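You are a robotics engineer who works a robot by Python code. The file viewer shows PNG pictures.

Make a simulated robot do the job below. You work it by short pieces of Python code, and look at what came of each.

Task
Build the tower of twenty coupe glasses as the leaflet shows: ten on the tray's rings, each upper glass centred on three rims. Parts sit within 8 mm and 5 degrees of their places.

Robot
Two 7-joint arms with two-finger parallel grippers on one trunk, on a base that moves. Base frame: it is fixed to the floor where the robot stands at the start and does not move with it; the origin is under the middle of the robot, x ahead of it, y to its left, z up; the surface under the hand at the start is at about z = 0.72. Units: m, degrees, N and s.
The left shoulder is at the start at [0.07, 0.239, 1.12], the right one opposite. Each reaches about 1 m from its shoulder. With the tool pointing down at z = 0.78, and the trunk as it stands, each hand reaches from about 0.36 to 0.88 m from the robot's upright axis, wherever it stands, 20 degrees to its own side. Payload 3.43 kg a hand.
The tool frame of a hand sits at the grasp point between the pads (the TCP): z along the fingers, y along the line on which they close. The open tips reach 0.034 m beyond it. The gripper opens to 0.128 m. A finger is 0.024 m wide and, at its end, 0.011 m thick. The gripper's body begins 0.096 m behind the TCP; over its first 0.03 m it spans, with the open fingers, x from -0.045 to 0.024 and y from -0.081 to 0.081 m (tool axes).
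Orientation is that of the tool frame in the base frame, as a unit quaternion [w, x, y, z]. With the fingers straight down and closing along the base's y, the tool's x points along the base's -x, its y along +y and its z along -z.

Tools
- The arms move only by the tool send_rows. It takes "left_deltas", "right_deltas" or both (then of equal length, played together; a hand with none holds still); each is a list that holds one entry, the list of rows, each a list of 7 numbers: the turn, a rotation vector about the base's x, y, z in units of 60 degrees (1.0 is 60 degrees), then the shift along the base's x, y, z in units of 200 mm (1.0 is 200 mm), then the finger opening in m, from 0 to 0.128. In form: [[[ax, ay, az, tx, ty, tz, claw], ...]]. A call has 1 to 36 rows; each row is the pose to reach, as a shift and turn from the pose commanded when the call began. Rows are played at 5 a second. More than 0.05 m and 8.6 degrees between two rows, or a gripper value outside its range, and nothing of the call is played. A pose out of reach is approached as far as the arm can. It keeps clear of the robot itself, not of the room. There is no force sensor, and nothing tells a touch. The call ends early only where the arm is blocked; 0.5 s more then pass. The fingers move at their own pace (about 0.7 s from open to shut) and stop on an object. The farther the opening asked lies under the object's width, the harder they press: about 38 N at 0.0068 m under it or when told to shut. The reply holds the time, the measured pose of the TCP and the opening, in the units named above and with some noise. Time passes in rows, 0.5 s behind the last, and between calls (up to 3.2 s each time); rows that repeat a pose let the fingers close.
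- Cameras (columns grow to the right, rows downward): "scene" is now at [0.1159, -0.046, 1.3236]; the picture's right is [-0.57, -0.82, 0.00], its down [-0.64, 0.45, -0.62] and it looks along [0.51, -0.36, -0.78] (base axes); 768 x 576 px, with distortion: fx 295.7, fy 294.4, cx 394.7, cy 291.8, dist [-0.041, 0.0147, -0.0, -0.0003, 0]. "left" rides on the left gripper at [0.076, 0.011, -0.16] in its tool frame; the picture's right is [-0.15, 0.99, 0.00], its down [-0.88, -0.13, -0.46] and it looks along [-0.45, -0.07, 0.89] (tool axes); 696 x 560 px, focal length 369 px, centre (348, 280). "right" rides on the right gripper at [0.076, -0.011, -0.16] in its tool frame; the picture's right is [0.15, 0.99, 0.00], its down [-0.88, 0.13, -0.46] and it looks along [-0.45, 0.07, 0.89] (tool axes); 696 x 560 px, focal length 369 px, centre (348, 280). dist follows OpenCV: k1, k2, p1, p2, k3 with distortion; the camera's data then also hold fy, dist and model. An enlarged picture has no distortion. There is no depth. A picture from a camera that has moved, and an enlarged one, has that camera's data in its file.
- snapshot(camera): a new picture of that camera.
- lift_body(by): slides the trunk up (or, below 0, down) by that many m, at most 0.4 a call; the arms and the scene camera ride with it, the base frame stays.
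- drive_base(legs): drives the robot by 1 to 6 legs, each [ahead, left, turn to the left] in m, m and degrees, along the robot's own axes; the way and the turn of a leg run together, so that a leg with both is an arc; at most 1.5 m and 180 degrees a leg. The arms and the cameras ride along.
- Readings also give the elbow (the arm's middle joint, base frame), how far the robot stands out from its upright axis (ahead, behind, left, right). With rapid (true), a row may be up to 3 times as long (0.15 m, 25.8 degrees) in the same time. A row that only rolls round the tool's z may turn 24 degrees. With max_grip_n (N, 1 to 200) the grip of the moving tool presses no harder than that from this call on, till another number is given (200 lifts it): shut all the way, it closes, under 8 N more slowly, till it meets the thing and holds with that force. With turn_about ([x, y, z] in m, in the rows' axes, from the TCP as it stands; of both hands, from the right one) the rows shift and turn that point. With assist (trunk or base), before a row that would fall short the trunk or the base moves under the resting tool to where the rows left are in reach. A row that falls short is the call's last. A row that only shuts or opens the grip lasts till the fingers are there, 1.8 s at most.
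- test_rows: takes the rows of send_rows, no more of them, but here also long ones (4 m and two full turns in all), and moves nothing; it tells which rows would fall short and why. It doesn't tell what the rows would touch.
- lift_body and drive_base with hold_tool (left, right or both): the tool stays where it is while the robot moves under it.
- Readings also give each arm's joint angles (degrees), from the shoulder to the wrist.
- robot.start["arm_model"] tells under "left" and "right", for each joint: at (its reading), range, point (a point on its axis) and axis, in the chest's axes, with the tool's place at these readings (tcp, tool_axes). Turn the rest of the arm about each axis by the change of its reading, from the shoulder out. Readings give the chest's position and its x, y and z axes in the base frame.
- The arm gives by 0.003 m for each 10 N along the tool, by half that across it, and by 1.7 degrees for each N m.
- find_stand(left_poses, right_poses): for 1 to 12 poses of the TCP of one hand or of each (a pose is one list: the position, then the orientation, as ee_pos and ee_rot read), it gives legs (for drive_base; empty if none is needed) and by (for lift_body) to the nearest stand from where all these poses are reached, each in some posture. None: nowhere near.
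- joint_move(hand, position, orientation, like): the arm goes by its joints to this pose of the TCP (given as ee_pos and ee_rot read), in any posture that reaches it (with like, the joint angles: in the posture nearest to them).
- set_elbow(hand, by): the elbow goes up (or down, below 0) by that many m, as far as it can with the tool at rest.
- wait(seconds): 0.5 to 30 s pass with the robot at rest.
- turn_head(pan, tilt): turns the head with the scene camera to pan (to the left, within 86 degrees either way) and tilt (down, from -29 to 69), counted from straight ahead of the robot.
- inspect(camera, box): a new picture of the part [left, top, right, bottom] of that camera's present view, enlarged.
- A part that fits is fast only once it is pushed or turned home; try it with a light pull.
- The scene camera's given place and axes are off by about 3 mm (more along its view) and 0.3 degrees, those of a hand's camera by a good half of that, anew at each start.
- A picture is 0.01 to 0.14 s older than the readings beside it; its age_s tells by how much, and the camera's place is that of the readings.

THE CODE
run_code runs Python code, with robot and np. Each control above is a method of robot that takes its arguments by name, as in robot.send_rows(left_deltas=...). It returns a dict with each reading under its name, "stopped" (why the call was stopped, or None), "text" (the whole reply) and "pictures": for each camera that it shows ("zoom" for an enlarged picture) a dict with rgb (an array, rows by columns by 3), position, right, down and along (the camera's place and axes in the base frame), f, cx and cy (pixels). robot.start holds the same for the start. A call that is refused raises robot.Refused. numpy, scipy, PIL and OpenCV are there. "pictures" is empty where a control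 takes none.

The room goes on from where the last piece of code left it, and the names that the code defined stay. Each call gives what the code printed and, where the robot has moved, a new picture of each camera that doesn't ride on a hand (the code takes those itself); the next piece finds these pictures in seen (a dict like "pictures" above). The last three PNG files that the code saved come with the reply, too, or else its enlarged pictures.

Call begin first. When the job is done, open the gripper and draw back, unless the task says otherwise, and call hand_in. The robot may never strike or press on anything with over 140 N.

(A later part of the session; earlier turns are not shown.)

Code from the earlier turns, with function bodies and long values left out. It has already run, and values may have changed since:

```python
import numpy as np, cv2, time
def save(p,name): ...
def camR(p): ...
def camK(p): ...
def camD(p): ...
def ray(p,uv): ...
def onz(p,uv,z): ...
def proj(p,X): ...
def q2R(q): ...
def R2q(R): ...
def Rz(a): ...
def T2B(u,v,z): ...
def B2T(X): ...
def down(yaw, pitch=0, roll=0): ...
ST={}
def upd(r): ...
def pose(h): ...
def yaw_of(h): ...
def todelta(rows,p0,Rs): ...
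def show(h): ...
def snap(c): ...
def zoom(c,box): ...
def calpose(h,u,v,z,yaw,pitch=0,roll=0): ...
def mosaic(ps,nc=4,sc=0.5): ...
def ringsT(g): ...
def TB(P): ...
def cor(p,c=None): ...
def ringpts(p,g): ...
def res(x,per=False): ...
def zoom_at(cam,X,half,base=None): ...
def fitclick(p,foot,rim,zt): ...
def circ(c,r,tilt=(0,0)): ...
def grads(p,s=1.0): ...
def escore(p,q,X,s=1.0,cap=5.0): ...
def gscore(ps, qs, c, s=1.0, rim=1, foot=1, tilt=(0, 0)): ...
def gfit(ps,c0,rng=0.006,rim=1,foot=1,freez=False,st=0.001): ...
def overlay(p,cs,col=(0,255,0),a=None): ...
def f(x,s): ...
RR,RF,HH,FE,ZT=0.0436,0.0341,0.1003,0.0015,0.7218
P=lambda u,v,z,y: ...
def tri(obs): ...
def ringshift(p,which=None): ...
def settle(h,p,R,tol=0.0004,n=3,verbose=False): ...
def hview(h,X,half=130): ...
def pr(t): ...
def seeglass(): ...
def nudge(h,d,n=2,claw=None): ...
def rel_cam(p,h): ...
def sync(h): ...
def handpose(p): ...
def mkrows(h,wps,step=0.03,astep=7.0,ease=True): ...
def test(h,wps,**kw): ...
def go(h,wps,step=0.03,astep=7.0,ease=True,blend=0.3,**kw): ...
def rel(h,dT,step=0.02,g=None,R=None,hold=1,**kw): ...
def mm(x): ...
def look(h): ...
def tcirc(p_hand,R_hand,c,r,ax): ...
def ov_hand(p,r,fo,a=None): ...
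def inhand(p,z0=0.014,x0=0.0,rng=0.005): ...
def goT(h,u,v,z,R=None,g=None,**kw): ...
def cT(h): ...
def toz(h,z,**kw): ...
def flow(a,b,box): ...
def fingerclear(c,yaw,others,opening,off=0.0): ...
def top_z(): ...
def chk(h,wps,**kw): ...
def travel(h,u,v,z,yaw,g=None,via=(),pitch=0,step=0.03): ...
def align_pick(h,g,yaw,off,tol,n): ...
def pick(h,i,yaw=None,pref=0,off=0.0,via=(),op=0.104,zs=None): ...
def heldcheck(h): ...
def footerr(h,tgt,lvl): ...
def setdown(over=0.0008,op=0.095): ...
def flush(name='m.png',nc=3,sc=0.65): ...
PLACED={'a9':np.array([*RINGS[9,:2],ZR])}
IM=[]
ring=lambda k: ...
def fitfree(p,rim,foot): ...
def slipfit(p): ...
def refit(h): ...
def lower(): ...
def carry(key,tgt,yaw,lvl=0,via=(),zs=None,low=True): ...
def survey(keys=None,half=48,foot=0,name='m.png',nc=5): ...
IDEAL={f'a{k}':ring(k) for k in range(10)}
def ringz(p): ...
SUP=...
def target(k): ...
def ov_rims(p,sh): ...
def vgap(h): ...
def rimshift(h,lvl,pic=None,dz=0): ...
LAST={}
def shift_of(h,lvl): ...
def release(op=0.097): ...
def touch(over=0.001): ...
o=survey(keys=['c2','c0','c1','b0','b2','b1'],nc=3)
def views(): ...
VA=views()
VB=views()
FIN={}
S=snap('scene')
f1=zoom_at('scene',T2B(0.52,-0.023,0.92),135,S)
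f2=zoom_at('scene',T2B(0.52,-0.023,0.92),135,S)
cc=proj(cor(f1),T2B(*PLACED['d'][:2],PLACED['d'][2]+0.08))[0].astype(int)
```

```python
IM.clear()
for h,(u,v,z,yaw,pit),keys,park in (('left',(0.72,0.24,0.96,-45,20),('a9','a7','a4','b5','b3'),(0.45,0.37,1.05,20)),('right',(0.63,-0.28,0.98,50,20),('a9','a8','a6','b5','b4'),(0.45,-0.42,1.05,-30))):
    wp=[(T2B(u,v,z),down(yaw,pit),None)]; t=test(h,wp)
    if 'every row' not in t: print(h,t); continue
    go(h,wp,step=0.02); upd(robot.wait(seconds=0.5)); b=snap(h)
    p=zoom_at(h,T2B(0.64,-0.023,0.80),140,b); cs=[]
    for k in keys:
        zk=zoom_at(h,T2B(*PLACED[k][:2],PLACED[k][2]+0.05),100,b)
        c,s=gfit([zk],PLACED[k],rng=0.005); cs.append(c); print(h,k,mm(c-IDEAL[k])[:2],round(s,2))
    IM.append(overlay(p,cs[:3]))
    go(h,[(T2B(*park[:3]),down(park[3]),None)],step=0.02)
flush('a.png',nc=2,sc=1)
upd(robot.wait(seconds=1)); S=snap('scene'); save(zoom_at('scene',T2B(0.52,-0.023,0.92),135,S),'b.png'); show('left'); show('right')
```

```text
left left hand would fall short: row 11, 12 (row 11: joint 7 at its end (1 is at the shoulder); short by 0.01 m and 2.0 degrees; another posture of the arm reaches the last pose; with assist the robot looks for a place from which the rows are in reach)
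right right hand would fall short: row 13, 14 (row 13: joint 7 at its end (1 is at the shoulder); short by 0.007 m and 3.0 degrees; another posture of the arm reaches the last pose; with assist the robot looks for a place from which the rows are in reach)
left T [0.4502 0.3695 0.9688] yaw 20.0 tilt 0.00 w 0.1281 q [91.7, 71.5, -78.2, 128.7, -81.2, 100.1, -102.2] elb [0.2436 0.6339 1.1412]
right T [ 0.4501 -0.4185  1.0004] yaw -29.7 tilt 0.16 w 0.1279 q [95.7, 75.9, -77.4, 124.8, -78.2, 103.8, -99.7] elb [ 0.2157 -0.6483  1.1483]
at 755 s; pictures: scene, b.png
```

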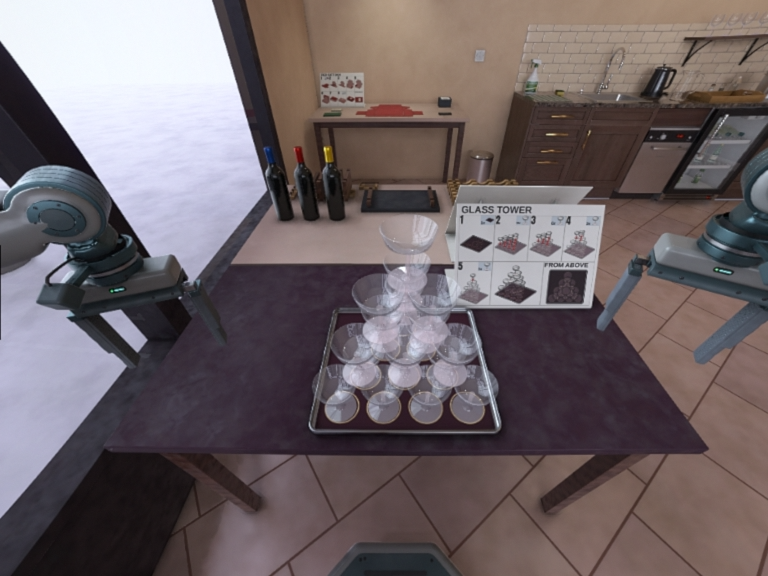

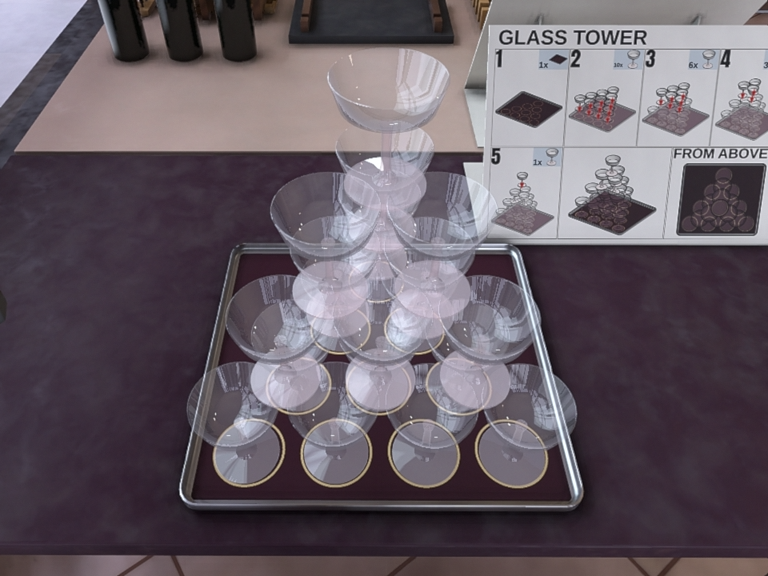

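```python
for h,(u,v,z,yaw,rol),keys,park in (('left',(0.67,0.25,0.96,0,-35),('a9','a7','a4','b5','b3'),(0.45,0.37,1.05,20)),('right',(0.65,-0.30,0.97,0,35),('a9','a8','a6','b5','b4'),(0.45,-0.42,1.05,-30))):
    wp=[(T2B(u,v,z),down(yaw,0,rol),None)]; t=test(h,wp)
    if 'every row' not in t: print(h,t); continue
    go(h,wp,step=0.02); upd(robot.wait(seconds=0.5)); b=snap(h)
    p=zoom_at(h,T2B(0.62,-0.023,0.80),150,b); cs=[]
    for k in keys:
        zk=zoom_at(h,T2B(*PLACED[k][:2],PLACED[k][2]+0.05),100,b)
        c,s=gfit([zk],PLACED[k],rng=0.005); cs.append(c); print(h,k,mm(c-IDEAL[k])[:2],round(s,2))
    IM.append(overlay(p,cs[:3]))
    go(h,[(T2B(*park[:3]),down(park[3]),None)],step=0.02)
flush('a.png',nc=2,sc=1)
upd(robot.wait(seconds=1)); S=snap('scene'); save(zoom_at('scene',T2B(0.52,-0.023,0.92),135,S),'b.png'); show('left'); show('right')
```

```text
left a9 [0.6 2.5] 0.57
left a7 [-0.3  0.5] 0.58
left a4 [0.5 0.5] 0.42
left b5 [-0.2  0.4] 0.47
left b3 [0.6 0.5] 0.35
right a9 [-1.2 -1.1] 0.56
right a8 [-0.5 -0.6] 0.46
right a6 [ 1.1 -0.4] 0.49
right b5 [-1.2 -0.1] 0.5
right b4 [-1.6  0.2] 0.4
left T [0.4504 0.3709 1.0515] yaw 19.8 tilt 0.32 w 0.1281 q [97.9, 69.0, -72.5, 125.1, -73.0, 108.4, -100.9] elb [0.2572 0.626  1.1733]
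right T [ 0.449  -0.4215  1.0509] yaw -30.0 tilt 0.00 w 0.1279 q [97.6, 74.2, -72.3, 122.3, -74.4, 109.6, -98.7] elb [ 0.2261 -0.6474  1.1682]
at 771 s; pictures: scene, a.png, b.png
```

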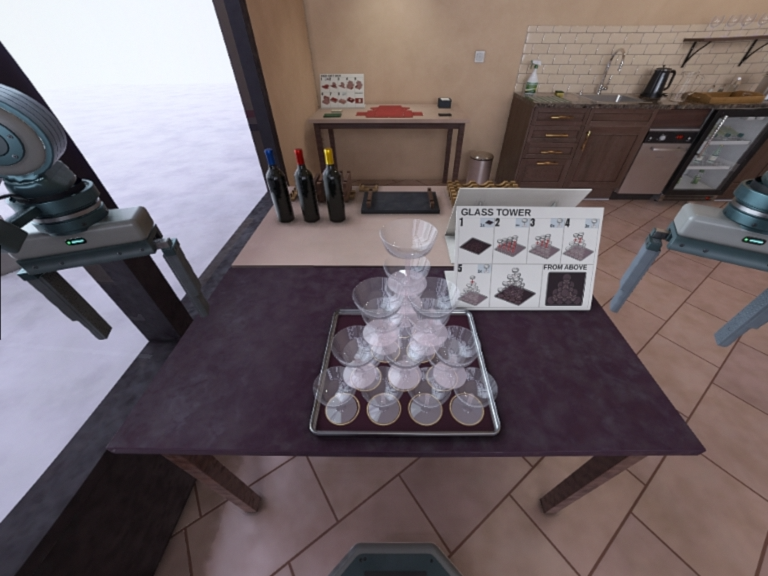

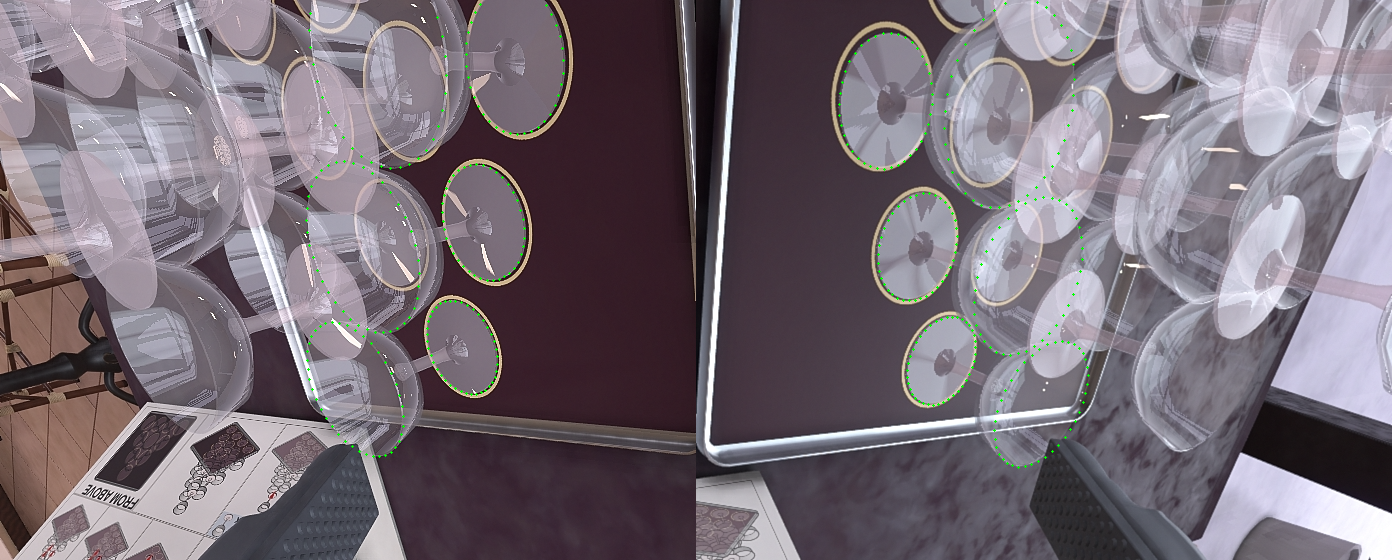

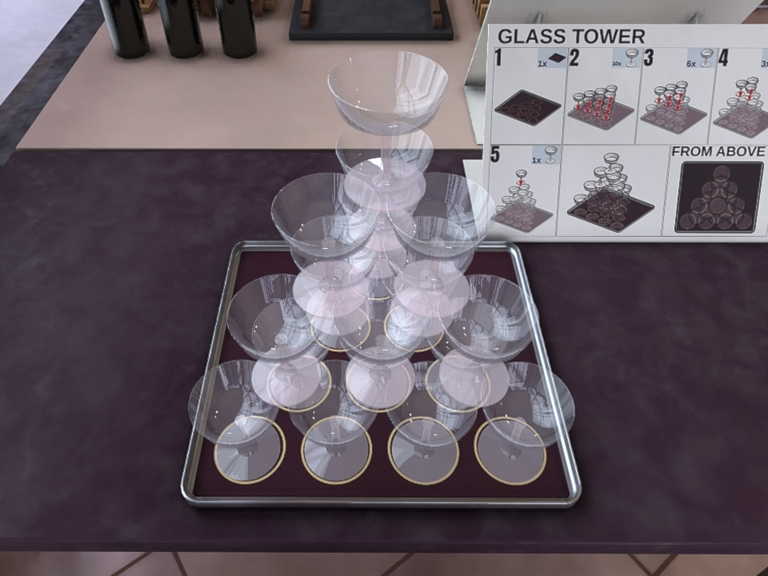

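Request:
hand_in()

```text
Handed in.
```

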